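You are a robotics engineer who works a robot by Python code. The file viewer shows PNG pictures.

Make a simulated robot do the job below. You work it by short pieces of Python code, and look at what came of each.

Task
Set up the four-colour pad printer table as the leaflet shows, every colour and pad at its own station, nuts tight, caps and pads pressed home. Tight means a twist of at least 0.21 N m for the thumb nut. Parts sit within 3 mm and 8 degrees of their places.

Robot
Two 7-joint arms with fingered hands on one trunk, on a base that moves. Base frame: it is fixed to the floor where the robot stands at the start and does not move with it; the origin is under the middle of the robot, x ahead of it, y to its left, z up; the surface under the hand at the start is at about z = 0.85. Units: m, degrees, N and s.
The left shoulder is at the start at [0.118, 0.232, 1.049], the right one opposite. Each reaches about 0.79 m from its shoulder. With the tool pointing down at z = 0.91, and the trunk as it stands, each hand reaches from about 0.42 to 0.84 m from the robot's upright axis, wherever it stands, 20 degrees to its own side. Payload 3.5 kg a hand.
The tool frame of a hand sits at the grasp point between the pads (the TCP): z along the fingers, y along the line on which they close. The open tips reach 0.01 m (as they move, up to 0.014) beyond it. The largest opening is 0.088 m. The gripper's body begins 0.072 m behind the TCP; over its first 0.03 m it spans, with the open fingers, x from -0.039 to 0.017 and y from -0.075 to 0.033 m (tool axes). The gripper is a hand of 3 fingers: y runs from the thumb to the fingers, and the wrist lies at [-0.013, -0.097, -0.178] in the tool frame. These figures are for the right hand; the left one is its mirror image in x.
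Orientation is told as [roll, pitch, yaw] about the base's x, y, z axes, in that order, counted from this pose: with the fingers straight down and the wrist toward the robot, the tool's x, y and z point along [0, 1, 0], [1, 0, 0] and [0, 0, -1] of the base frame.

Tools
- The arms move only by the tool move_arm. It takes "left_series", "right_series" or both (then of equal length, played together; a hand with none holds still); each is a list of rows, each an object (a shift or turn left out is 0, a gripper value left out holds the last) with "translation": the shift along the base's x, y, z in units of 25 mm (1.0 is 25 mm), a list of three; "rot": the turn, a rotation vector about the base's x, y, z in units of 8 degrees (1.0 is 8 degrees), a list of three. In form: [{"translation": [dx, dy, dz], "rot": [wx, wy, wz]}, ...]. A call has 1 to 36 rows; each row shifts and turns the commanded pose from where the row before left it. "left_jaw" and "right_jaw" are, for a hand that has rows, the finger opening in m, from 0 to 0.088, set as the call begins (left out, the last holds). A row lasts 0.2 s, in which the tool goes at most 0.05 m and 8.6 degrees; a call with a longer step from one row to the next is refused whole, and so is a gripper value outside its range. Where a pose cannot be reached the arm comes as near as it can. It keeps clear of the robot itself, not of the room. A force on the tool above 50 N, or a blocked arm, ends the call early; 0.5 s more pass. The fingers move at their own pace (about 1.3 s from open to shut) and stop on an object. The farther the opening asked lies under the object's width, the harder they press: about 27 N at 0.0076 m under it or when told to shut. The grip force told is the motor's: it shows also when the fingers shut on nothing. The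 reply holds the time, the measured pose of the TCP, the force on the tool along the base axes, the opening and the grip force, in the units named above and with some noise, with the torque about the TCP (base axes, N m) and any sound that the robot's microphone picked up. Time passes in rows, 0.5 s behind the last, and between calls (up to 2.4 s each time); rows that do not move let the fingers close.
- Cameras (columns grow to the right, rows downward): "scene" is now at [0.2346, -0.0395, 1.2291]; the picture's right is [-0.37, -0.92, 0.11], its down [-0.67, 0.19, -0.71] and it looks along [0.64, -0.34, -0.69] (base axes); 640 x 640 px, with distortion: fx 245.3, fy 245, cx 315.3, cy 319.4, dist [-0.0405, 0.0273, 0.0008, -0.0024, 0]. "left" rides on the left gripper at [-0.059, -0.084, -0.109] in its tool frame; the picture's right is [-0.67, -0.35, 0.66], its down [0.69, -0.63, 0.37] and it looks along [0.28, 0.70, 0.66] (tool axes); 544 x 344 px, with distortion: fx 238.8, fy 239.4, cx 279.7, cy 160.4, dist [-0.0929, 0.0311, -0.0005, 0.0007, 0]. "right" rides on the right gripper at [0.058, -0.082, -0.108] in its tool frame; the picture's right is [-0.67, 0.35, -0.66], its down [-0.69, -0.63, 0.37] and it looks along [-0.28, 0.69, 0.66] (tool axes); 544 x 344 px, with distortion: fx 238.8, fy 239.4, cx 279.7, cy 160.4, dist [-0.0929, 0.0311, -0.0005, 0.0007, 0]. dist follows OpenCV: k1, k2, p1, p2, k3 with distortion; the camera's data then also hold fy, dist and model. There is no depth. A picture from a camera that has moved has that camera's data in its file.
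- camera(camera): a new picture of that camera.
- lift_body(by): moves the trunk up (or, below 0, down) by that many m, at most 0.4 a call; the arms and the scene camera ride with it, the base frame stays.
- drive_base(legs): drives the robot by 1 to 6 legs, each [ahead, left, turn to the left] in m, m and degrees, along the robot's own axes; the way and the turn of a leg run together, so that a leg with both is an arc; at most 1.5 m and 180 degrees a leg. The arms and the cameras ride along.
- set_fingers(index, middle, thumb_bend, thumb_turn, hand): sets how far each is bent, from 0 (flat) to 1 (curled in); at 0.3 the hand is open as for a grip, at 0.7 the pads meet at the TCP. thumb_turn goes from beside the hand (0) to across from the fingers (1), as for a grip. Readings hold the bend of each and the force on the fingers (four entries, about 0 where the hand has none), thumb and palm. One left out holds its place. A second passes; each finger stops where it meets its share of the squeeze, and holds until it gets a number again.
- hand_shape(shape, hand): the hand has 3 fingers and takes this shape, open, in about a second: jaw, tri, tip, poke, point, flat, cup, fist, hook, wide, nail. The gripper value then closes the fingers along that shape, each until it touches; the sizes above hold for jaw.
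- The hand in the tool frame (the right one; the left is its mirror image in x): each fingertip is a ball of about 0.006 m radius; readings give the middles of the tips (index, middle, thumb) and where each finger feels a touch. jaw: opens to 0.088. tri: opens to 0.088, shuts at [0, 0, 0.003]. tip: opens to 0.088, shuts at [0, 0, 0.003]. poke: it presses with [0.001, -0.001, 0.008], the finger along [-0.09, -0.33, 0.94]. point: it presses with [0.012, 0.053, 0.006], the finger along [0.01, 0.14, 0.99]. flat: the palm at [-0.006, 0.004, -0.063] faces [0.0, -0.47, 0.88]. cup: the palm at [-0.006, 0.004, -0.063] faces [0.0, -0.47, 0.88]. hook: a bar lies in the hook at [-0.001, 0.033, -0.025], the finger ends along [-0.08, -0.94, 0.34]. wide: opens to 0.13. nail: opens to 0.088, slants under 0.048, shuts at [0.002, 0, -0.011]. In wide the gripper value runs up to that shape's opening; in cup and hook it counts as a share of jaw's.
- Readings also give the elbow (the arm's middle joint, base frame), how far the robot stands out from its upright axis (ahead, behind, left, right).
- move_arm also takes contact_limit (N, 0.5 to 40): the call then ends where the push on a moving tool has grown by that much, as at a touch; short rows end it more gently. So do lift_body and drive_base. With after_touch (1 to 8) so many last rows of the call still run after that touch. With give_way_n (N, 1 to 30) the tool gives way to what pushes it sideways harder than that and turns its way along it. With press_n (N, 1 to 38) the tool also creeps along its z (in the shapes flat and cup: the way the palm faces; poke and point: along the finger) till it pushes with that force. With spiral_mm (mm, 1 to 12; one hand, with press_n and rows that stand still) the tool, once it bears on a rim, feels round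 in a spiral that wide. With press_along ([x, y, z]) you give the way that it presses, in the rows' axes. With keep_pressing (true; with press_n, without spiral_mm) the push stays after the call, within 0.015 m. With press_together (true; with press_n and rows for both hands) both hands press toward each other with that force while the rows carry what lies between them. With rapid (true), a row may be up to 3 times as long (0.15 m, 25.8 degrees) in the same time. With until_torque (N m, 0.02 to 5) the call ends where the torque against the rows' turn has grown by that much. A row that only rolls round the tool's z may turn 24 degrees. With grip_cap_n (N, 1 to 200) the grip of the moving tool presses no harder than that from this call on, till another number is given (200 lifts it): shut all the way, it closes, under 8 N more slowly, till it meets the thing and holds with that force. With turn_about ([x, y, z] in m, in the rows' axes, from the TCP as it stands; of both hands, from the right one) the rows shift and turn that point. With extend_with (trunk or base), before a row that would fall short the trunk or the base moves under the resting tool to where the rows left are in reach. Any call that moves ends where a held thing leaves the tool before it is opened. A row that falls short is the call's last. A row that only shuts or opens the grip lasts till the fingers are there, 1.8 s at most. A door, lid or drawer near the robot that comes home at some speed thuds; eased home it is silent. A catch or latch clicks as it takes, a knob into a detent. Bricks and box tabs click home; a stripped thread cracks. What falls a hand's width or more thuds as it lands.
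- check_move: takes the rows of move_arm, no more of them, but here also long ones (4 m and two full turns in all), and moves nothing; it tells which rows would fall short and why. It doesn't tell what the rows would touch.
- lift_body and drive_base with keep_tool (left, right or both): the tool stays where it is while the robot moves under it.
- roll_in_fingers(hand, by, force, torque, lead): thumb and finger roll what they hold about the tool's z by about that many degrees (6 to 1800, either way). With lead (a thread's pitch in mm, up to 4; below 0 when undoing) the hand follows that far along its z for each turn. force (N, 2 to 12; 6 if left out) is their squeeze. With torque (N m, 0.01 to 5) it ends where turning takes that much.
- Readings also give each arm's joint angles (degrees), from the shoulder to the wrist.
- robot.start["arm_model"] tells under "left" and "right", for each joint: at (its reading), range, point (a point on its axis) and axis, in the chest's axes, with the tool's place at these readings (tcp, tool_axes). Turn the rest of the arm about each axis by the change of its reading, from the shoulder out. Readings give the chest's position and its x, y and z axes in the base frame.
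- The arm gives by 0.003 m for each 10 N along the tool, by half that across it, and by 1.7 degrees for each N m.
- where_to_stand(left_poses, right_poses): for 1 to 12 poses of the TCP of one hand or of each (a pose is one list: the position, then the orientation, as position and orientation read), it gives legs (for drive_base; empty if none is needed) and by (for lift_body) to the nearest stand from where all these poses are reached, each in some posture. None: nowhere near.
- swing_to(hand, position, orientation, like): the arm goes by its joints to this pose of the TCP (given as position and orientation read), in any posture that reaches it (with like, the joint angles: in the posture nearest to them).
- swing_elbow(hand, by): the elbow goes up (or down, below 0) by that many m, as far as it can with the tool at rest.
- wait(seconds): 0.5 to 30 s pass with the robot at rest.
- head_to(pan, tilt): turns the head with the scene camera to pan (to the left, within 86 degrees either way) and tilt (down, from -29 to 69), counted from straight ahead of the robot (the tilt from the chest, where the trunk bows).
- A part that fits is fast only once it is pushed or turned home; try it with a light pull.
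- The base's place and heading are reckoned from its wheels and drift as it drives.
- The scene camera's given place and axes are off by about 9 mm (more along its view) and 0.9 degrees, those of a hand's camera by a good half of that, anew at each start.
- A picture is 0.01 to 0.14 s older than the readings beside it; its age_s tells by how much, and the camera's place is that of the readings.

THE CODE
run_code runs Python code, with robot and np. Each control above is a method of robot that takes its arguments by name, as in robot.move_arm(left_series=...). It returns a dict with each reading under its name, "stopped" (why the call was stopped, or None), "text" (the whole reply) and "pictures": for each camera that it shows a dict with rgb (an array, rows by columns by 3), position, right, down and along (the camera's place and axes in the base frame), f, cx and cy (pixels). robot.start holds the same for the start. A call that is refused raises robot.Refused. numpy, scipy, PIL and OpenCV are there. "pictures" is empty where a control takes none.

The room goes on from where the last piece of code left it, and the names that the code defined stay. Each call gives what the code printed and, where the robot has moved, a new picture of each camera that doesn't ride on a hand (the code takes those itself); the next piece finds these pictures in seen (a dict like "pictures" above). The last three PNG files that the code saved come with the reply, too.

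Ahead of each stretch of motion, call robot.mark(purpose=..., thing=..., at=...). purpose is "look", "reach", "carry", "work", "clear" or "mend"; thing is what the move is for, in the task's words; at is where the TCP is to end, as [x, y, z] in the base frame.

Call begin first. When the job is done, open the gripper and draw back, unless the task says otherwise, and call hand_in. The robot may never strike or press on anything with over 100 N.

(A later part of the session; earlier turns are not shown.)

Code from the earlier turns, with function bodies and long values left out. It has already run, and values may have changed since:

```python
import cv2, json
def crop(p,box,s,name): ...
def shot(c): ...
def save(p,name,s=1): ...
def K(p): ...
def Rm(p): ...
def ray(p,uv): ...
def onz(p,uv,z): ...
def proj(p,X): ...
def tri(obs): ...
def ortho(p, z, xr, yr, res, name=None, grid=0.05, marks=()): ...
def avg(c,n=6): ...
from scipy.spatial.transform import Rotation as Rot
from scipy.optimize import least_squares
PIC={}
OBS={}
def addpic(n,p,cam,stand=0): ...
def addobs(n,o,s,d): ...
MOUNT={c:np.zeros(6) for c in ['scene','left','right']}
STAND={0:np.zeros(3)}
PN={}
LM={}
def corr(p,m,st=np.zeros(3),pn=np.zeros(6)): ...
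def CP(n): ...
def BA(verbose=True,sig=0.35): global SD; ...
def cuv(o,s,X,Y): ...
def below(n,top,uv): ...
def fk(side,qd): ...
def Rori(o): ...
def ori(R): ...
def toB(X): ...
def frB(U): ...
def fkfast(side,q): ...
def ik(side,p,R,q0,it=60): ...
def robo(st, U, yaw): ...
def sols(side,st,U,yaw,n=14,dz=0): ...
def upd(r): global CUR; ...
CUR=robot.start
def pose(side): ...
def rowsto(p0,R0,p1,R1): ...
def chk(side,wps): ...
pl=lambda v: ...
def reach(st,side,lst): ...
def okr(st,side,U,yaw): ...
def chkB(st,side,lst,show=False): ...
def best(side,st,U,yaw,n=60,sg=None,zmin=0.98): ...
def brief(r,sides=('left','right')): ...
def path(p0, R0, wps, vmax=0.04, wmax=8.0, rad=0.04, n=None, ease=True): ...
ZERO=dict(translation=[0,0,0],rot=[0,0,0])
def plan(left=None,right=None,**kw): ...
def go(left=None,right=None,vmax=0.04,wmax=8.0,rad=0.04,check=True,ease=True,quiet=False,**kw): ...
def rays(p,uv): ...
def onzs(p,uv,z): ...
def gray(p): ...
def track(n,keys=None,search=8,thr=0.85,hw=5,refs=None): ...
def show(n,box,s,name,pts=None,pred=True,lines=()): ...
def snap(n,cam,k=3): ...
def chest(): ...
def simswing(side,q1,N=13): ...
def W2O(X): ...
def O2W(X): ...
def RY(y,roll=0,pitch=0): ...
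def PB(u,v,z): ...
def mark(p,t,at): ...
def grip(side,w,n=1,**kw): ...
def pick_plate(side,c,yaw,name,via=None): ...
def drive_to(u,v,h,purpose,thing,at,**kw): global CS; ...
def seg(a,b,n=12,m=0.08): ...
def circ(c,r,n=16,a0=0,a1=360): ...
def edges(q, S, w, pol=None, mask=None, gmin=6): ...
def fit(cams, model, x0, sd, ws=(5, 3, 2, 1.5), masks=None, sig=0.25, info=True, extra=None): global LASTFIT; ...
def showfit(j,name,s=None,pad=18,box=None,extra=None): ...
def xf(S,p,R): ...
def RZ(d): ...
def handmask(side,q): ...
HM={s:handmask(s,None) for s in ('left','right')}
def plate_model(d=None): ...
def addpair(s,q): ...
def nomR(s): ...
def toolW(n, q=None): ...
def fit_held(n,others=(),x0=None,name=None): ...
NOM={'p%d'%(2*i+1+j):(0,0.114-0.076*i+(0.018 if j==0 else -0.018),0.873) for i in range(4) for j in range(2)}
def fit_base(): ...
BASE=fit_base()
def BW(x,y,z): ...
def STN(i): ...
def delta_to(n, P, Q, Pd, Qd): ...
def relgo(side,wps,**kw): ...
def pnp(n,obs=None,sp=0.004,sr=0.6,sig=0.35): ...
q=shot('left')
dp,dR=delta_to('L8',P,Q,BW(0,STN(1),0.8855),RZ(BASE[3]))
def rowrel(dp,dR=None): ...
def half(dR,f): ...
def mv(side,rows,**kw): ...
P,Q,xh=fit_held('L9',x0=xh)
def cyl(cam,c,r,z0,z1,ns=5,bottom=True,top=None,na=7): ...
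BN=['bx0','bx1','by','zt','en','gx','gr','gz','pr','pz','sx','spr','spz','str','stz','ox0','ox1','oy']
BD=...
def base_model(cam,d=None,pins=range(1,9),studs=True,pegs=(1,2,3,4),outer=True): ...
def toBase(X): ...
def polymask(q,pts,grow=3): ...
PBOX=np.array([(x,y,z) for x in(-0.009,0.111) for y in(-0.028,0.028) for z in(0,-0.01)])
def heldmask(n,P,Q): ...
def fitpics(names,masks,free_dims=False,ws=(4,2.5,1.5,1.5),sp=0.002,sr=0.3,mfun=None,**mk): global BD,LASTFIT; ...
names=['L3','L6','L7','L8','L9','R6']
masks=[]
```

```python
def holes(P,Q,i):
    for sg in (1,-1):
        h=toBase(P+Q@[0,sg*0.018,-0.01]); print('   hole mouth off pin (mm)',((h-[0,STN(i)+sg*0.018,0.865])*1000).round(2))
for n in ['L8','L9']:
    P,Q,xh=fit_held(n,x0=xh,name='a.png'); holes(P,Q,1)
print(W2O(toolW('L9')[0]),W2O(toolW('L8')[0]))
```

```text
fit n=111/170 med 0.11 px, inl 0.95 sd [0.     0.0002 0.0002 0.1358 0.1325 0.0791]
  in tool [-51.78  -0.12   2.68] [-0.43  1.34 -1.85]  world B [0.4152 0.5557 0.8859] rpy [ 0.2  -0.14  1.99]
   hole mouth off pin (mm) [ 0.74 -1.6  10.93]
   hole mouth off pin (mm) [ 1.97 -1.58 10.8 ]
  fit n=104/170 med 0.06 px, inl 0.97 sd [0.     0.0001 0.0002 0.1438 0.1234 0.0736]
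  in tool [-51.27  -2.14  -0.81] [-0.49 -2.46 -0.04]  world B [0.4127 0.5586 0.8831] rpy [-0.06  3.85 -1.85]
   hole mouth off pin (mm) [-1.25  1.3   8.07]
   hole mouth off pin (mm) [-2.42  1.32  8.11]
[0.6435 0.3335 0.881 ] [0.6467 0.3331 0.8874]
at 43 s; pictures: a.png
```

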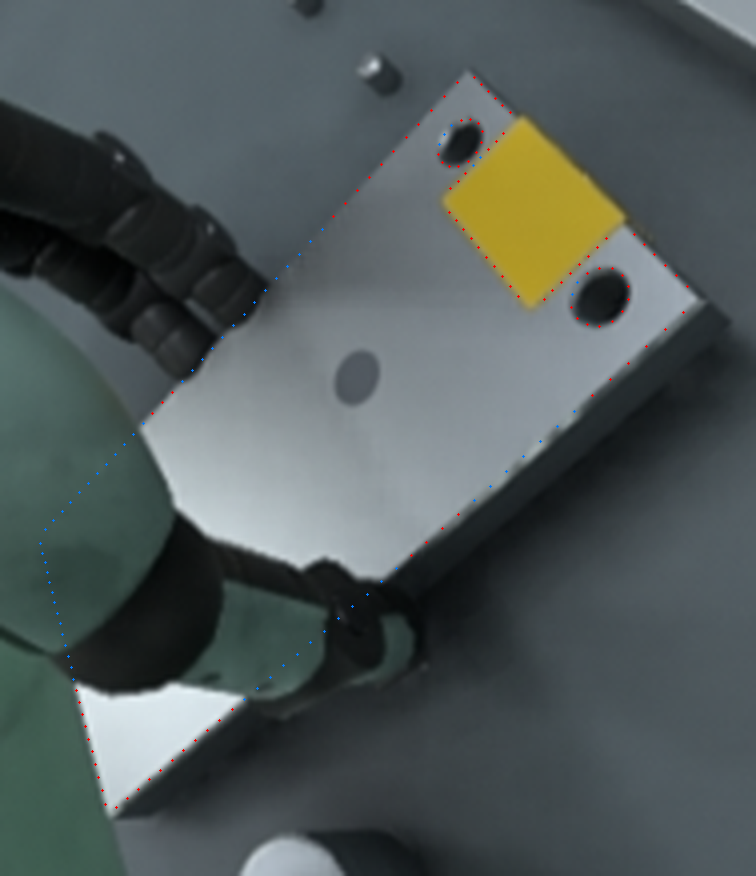

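```python
def measure(n,side,i,xh=None,name=None,**mk):
    snap(n,side,2); P,Q,x=fit_held(n,x0=xh); fitpics([n],[heldmask(n,P,Q)|occl(CP(n))],ws=(5,3,2,1.5,1.5),**mk)
    if name: showfit(0,name,s=3,box=(0,0,544,344))
    P,Q,x=fit_held(n,x0=x); holes(P,Q,i); return P,Q,x
PLACED=[]
def occl(q):
    m=np.zeros(q['rgb'].shape[:2],bool)
    for i in PLACED: m|=polymask(q,PBOX@RZ(BASE[3]).T+BW(0,STN(i),0.875),2)
    return m
mark('mend','yellow plate',W2O(BW(0.051,STN(1),0.876)))
dp,dR=delta_to('L9',P,Q,BW(0,STN(1),0.8842),RZ(BASE[3])); print(dp,np.degrees(Rot.from_matrix(dR).as_rotvec()))
r=mv('left',[rowrel(dp/3,half(dR,1/3))]*3+[ZERO]*3)
P,Q,xh=measure('L10','left',1,xh,'a.png')
```

```text
[ 0.0013 -0.0001  0.0046] [-1.4926 -3.5546  1.8707]
t 44.8 stopped: None
L pos [0.6435, 0.3346, 0.8873] B [0.4651 0.5565 0.8873] ori [2.4, 0.5, -112.8] F [0.2, 0.0, -5.3] T [-0.03, -0.03, 0.03] w 0.0471 grip 24.6
   q [68.4, 57.4, -25.7, 85.8, 152.0, -126.8, -25.7] elbow [0.4362, 0.5372, 0.9672] ff [13.8, 7.2, 0.0, 0.0, 21.0, 0.0]
  >> left joints allow a turn about the tool's z of: [10.0, -160.0]
  fit n=106/170 med 0.09 px, inl 0.96 sd [0.     0.0002 0.0002 0.1418 0.1305 0.0761]
  in tool [-51.91  -1.23   1.85] [-0.42  0.26 -0.84]  world B [0.4126 0.5575 0.8825] rpy [ 0.16 -2.62  0.89]
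L10 corr [-0.56  0.13 -1.05] [-0.12 -0.01 -0.06] sd [0.13 0.06 0.07] n 253 med 0.14
  fit n=106/170 med 0.09 px, inl 0.96 sd [0.     0.0002 0.0002 0.1429 0.1328 0.0772]
  in tool [-51.91  -1.22   1.86] [-0.41  0.27 -0.85]  world B [0.4121 0.5572 0.8816] rpy [ 0.06 -2.69  0.84]
   hole mouth off pin (mm) [-1.51 -0.09  6.59]
   hole mouth off pin (mm) [-0.99 -0.09  6.55]
at 45 s; pictures: scene, a.png
```

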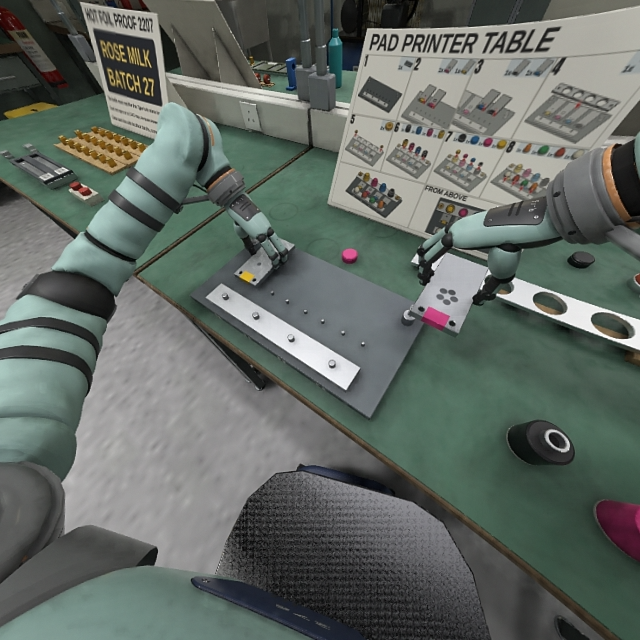

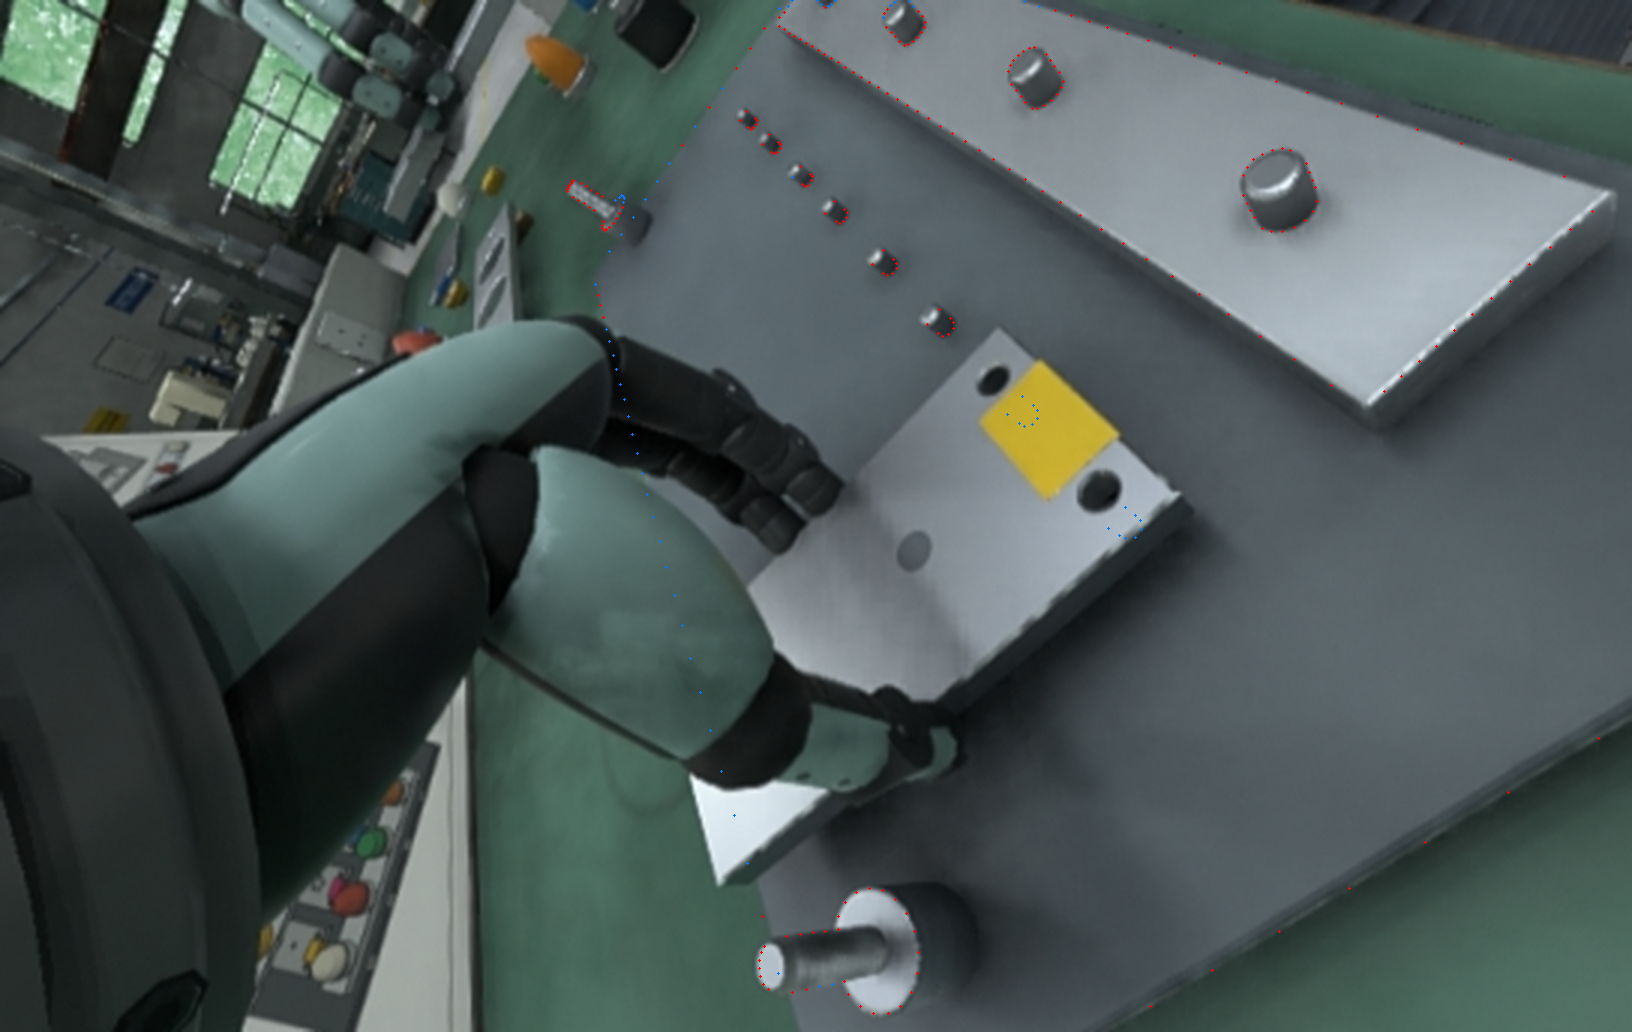

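```python
mark('carry','yellow plate',W2O(BW(0.051,STN(1),0.876)))
dp,dR=delta_to('L10',P,Q,BW(0,STN(1),0.875),RZ(BASE[3])); print(dp,np.degrees(Rot.from_matrix(dR).as_rotvec()))
r=mv('left',[rowrel(np.r_[dp[:2]/2,dp[2]/5],half(dR,1/4))]*2+[rowrel([0,0,dp[2]/5],half(dR,1/4))]*2+[rowrel([0,0,dp[2]/5])]+[rowrel([0,0,-0.001])]*4,contact_limit=5.5)
P,Q,xh=measure('L11','left',1,xh,'a.png')
```

```text
[ 0.0014 -0.0013 -0.009 ] [ 0.963   2.5075 -0.8252]
t 47.0 stopped: stopped in row 8 (left hand): the force on the tool changed by as much as was asked; the commanded pose now lies on the row's line, as far along as the tool got
L pos [0.6452, 0.3333, 0.8792] B [0.4672 0.556  0.8792] ori [-0.1, 0.4, -113.8] F [-0.3, -1.1, -2.8] T [-0.01, 0.01, 0.01] w 0.0468 grip 23.5
   q [69.7, 56.5, -28.3, 83.0, 153.4, -128.4, -25.8] elbow [0.441, 0.5334, 0.9698] ff [13.2, 7.6, 0.1, 0.0, 20.5, 0.0]
  >> left joints allow a turn about the tool's z of: [10.0, -160.0]
  >> stopped in row 8 (left hand): the force on the tool changed by as much as was asked; the commanded pose now lies on the row's line, as far along as the tool got
  fit n=109/170 med 0.08 px, inl 0.94 sd [0.     0.0002 0.0002 0.1438 0.13   0.0777]
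  in tool [-51.84  -1.19   2.04] [-0.62  0.44 -0.65]  world B [0.4132 0.5571 0.8765] rpy [-0.25 -0.35 -0.3 ]
L11 corr [ 0.48  0.28 -1.95] [-0.08 -0.08 -0.01] sd [0.13 0.06 0.07] n 254 med 0.18
  fit n=109/170 med 0.08 px, inl 0.94 sd [0.     0.0002 0.0002 0.1433 0.13   0.0779]
  in tool [-51.84  -1.19   2.04] [-0.63  0.44 -0.65]  world B [0.4137 0.5574 0.8746] rpy [-0.3  -0.46 -0.32]
   hole mouth off pin (mm) [ 0.05  0.08 -0.45]
   hole mouth off pin (mm) [-0.16  0.08 -0.26]
at 47 s; pictures: scene, a.png
```

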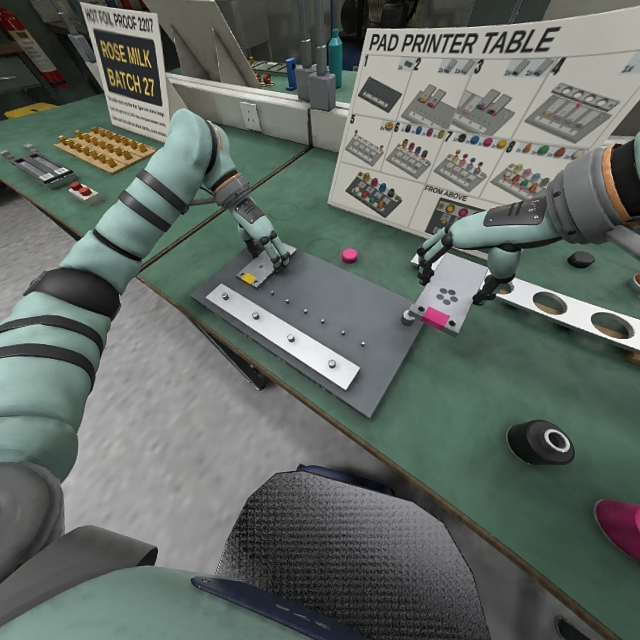

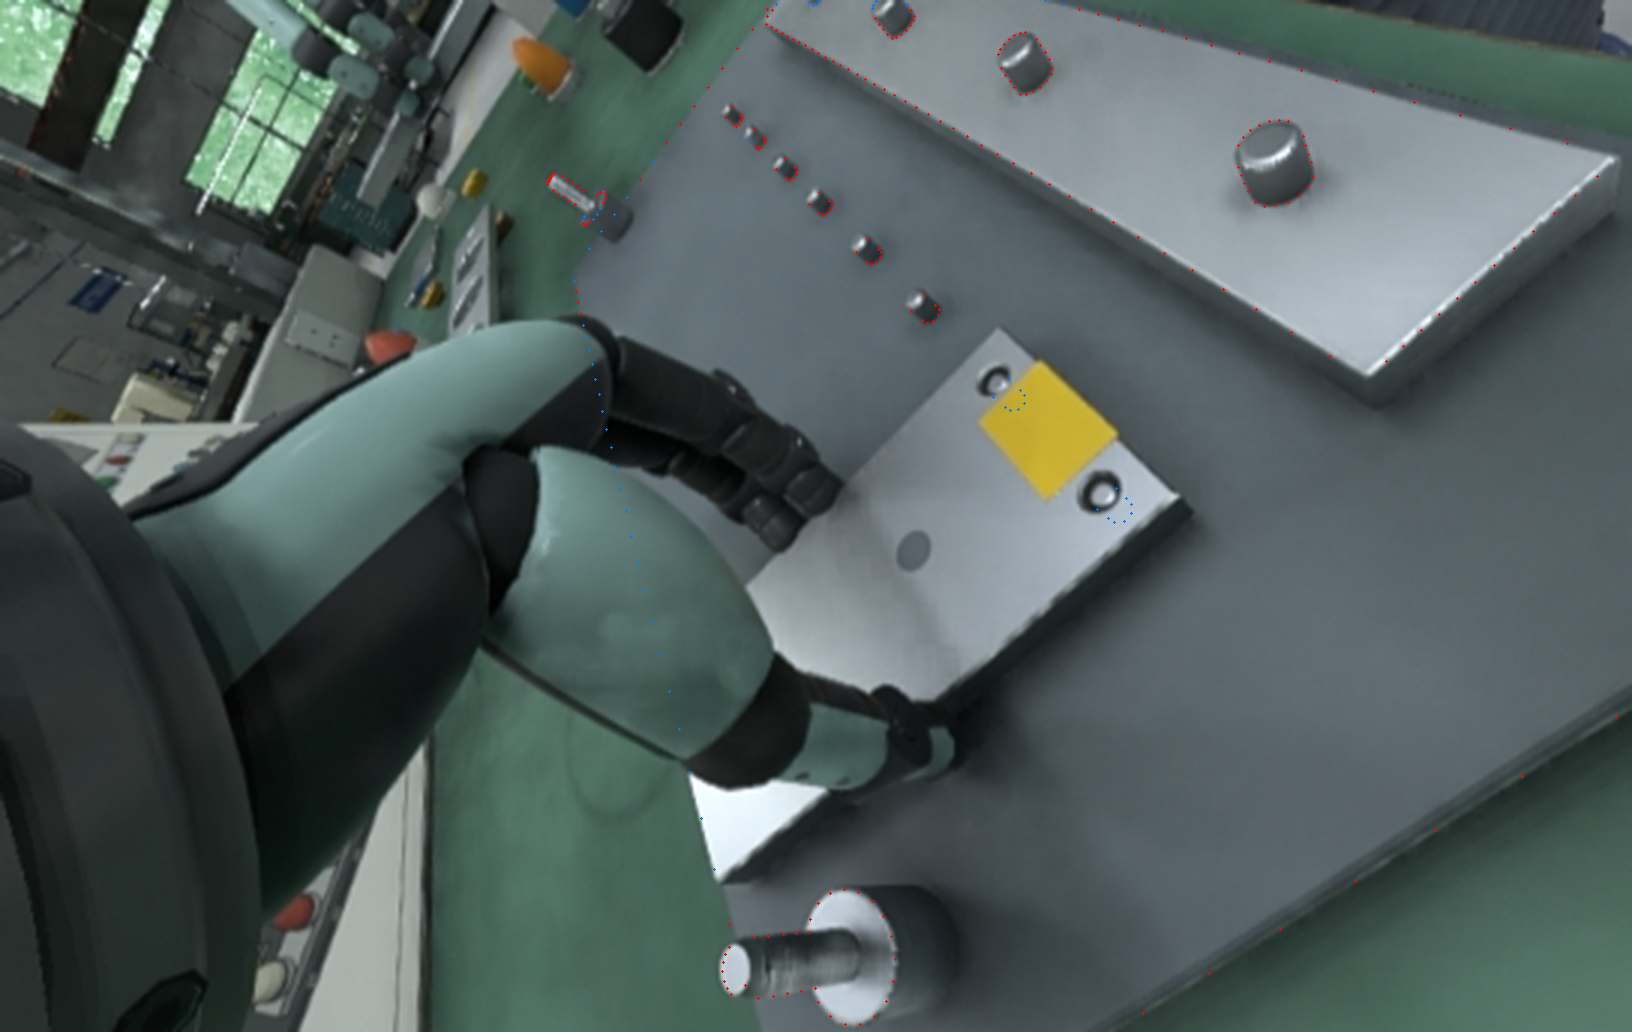

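```python
def release(side,w,n=3): return [ZERO]*n
p,R=pose('left'); T=PB(0.42,0.70,0.99)
mark('clear','yellow plate',T)
rows=[ZERO]*3+path(p,R,[(p+[0,0,0.09],None),(T,RY(-50))],rad=0.04,vmax=0.035)
print(robot.check_move(left_series=rows)['text'])
r=mv('left',rows,left_jaw=0.068); PLACED.append(1)
snap('R8','right',2); P,Q,xh=fit_held('R8'); fitpics(['R8'],[heldmask('R8',P,Q)|occl(CP('R8'))],ws=(5,3,2,1.5)); P,Q,xh=fit_held('R8',x0=xh)
dp,dR=delta_to('R8',P,Q,BW(0,STN(2),0.887),RZ(BASE[3])); print(dp,np.degrees(Rot.from_matrix(dR).as_rotvec()))
mark('carry','magenta plate',W2O(BW(0.051,STN(2),0.876)))
p,R=pose('right'); rows=path(p,R,[(p+dp+[0,0,0.055],dR@R),(p+dp,None)],rad=0.04,vmax=0.035)+[ZERO]*3
t=robot.check_move(right_series=rows)['text']; print(t)
if 'fall short' not in t:
    r=mv('right',rows); P,Q,xh=measure('R9','right',2,xh,'a.png')
```

```text
every row is in reach
left fingertips at the last pose, as now bent (base frame): [[0.663, 0.455, 0.986], [0.676, 0.459, 0.986], [0.649, 0.516, 0.986]]
t 50.8 stopped: None
L pos [0.6581, 0.4846, 0.9895] B [0.4208 0.7006 0.9895] ori [-0.2, 0.2, -72.5] F [-0.6, 0.0, 0.7] T [-0.05, 0.01, -0.01] w 0.0688 grip 0.0
   q [70.4, 79.0, -22.5, 75.3, 153.5, -118.6, -12.6] elbow [0.3769, 0.595, 1.0476] ff [0.0, 0.0, 0.1, 0.0, 0.0, 0.1]
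  >> left joints allow a turn about the tool's z of: [10.0, -150.0]
  fit n=122/170 med 0.18 px, inl 0.93 sd [0.     0.0002 0.0002 0.168  0.1342 0.0817]
  in tool [49.29 -2.44 -1.59] [0.56 2.84 0.47]  world B [0.4401 0.2392 0.976 ] rpy [-0.52  2.72 -0.6 ]
R8 corr [-0.1   0.45 -1.14] [-0.08 -0.1   0.03] sd [0.33 0.19 0.45] n 303 med 0.14
  fit n=122/170 med 0.18 px, inl 0.93 sd [0.     0.0002 0.0002 0.167  0.133  0.081 ]
  in tool [49.29 -2.45 -1.62] [0.57 2.85 0.46]  world B [0.44   0.2395 0.9748] rpy [-0.56  2.61 -0.57]
[ 0.0695  0.2336 -0.0856] [-0.5001 -2.6234  0.5754]
every row is in reach
right fingertips at the last pose, as now bent (base frame): [[0.623, 0.296, 0.887], [0.636, 0.292, 0.887], [0.603, 0.238, 0.886]]
t 54.1 stopped: None
R pos [0.6166, 0.2694, 0.8895] B [0.4654 0.486  0.8895] ori [-2.5, -0.5, 67.7] F [0.4, 0.0, -4.6] T [0.0, 0.0, 0.02] w 0.0464 grip 22.3
   q [126.8, 25.3, -99.5, 85.8, 108.7, -39.0, 30.8] elbow [0.4998, -0.0892, 1.1571] ff [12.8, 8.9, 0.0, 0.0, 21.7, 0.1]
  >> right joints allow a turn about the tool's z of: [40.0, -70.0]
  fit n=125/170 med 0.19 px, inl 0.93 sd [0.     0.0002 0.0003 0.1738 0.1404 0.0855]
  in tool [49.36 -1.57 -0.86] [-0.1   2.72  1.64]  world B [0.4123 0.484  0.8861] rpy [ 0.65  0.1  -1.03]
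R9 corr [ 1.25 -0.78 -0.89] [-0.04 -0.02 -0.07] sd [0.16 0.13 0.13] n 133 med 0.19
  fit n=125/170 med 0.18 px, inl 0.94 sd [0.     0.0002 0.0003 0.1741 0.1411 0.0858]
  in tool [49.36 -1.54 -0.82] [-0.12  2.7   1.65]  world B [0.4139 0.4838 0.8851] rpy [ 0.64  0.04 -1.11]
   hole mouth off pin (mm) [ 0.43  2.56 10.34]
   hole mouth off pin (mm) [-0.28  2.57  9.93]
at 54 s; pictures: scene, a.png
```

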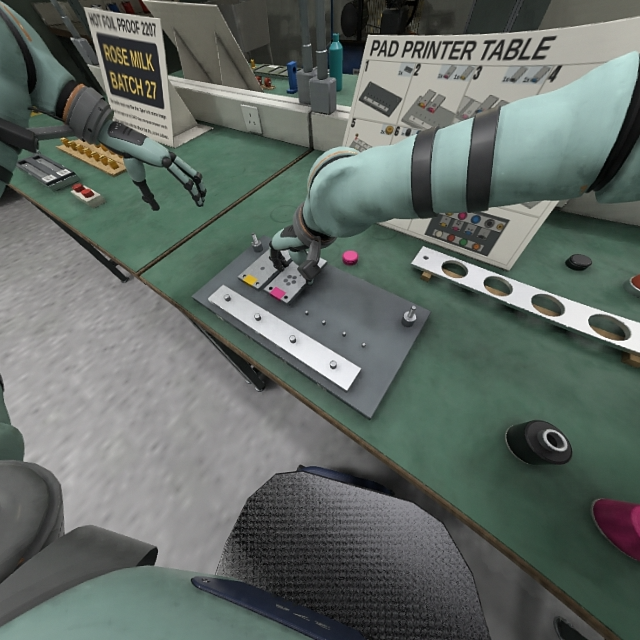

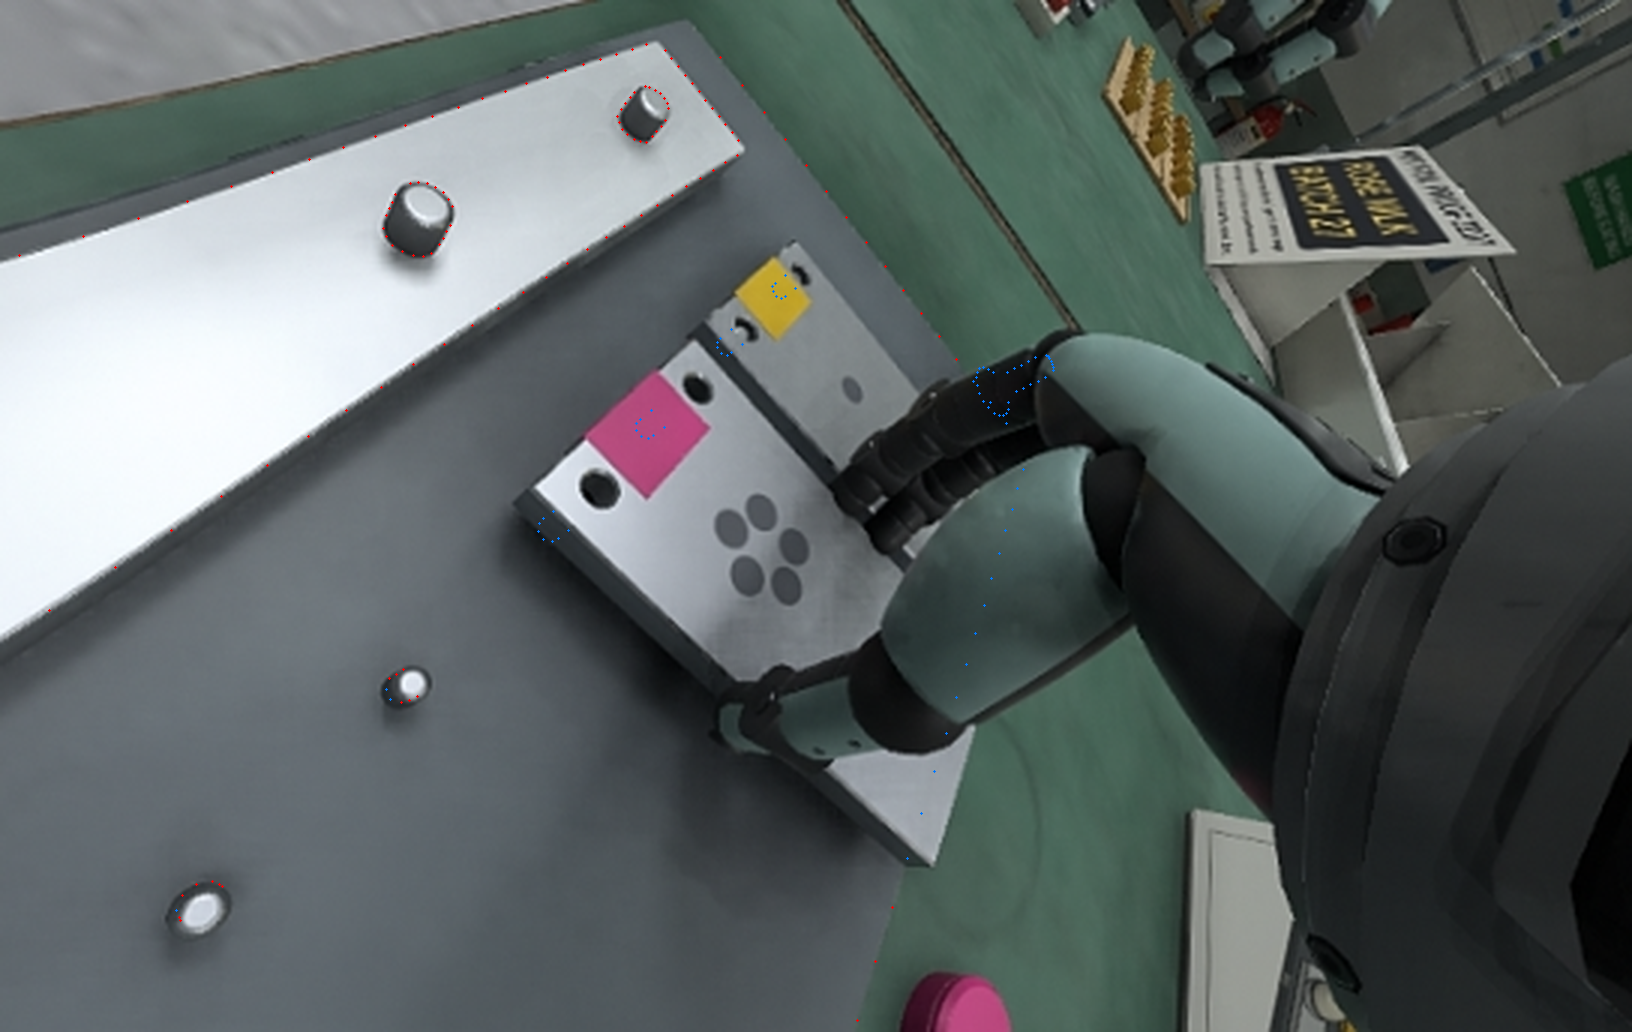

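```python
BD[8]=0.0029
fitpics(['R9'],[heldmask('R9',P,Q)|occl(CP('R9'))],ws=(3,2,1.5,1.5)); P,Q,xh=fit_held('R9',x0=xh); holes(P,Q,2)
def seat(n,side,i,P,Q,climit=5.5):
    dp,dR=delta_to(n,P,Q,BW(0,STN(i),0.875),RZ(BASE[3])); print(dp,np.degrees(Rot.from_matrix(dR).as_rotvec()))
    rows=[rowrel(np.r_[dp[:2]/2,0],half(dR,1/2))]*2+[rowrel([0,0,-0.0003])]+[rowrel([0,0,dp[2]/5])]*5+[rowrel([0,0,-0.001])]*4
    return mv(side,rows,contact_limit=climit)
r=seat('R9','right',2,P,Q)
P,Q,xh=measure('R10','right',2,xh,'a.png')
```

```text
R9 corr [ 1.08 -0.23 -1.38] [-0.04 -0.17 -0.01] sd [0.18 0.13 0.15] n 133 med 0.21
  fit n=125/170 med 0.18 px, inl 0.94 sd [0.     0.0002 0.0003 0.1743 0.1414 0.086 ]
  in tool [49.36 -1.55 -0.83] [-0.12  2.71  1.65]  world B [0.4137 0.4843 0.8848] rpy [ 0.7  -0.09 -1.05]
   hole mouth off pin (mm) [0.24 3.14 9.99]
   hole mouth off pin (mm) [-0.43  3.15  9.55]
[-0.0007 -0.0019 -0.0099] [-0.608  0.359  1.072]
t 56.0 stopped: stopped in row 7 (right hand): the force on the tool changed by as much as was asked; the commanded pose now lies on the row's line, as far along as the tool got
R pos [0.6167, 0.2691, 0.8895] B [0.4656 0.4858 0.8895] ori [-2.7, -0.2, 68.6] F [2.5, 8.1, 0.6] T [0.12, -0.05, -0.06] w 0.0278 grip 17.4
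   q [126.2, 25.6, -98.8, 85.7, 109.3, -39.7, 29.2] elbow [0.5012, -0.0882, 1.1569] ff [9.3, 0.0, 0.1, 0.1, 0.1, 0.0]
  >> right joints allow a turn about the tool's z of: [40.0, -70.0]
  >> stopped in row 7 (right hand): the force on the tool changed by as much as was asked; the commanded pose now lies on the row's line, as far along as the tool got
  fit n=94/170 med 0.24 px, inl 0.85 sd [0.0001 0.0003 0.0005 0.4216 0.3172 0.1478]
  in tool [49.84  0.12  6.24] [-11.89   2.31   2.87]  world B [0.4144 0.4823 0.8776] rpy [12.19 -0.26 -1.22]
R10 corr [ 0.09 -0.38 -1.07] [ 0.61 -0.11 -0.03] sd [0.21 0.18 0.24] n 117 med 0.20
  fit n=131/170 med 0.22 px, inl 0.84 sd [0.     0.0002 0.0004 0.2152 0.1932 0.1166]
  in tool [49.91 -0.96  7.68] [-1.37  2.7   2.73]  world B [0.4144 0.4822 0.8761] rpy [ 2.27  0.04 -1.34]
   hole mouth off pin (mm) [1.   1.31 1.83]
   hole mouth off pin (mm) [0.15 1.35 0.4 ]
at 57 s; pictures: scene, a.png
```

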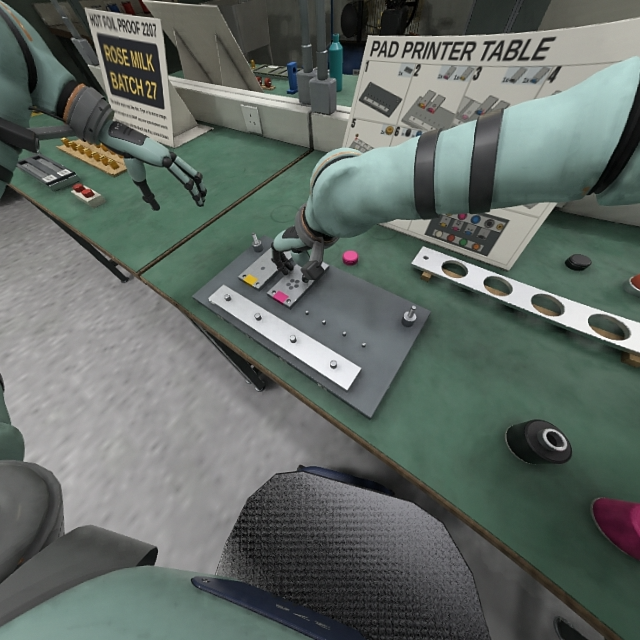

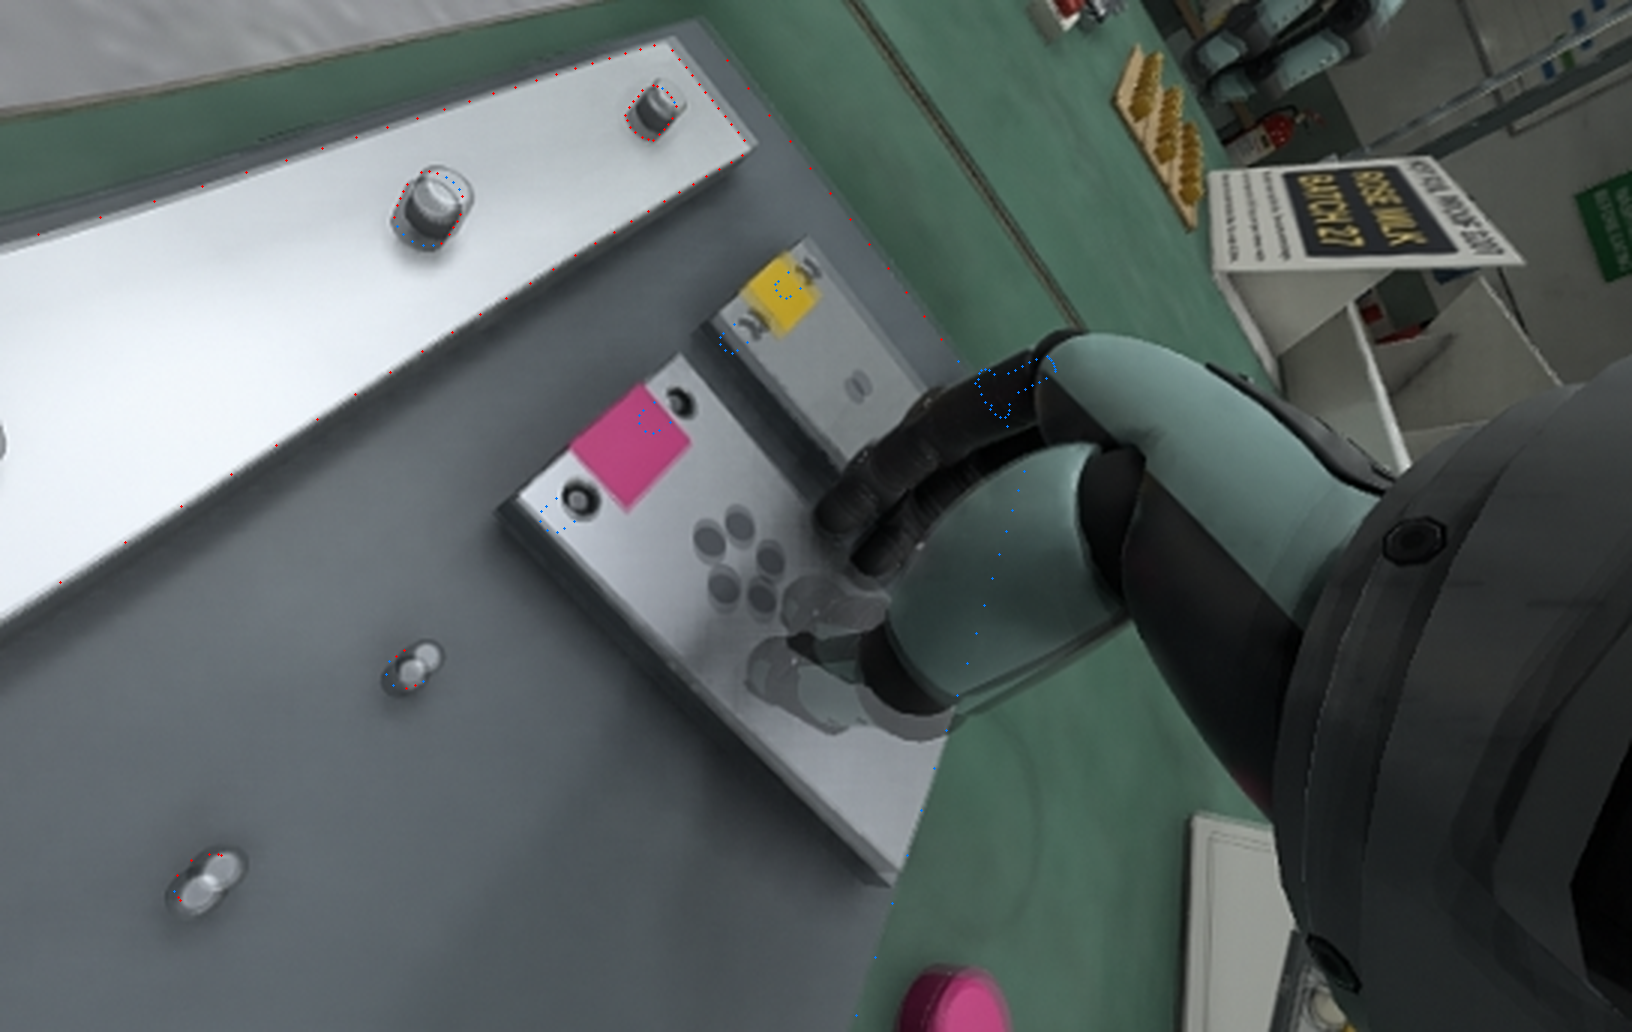

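```python
snap('R11','right',1); snap('P7','scene',2); snap('L12','left',2)
save(PIC['R11']['p'],'a.png',2.8)
crop(PIC['P7']['p'],(200,200,360,340),8,'b.png')
crop(PIC['L12']['p'],(200,0,544,344),4,'c.png')
print(W2O(toolW('R11')[0]))
```

```text
[0.6155 0.266  0.8858]
at 57 s; pictures: a.png, b.png, c.png
```

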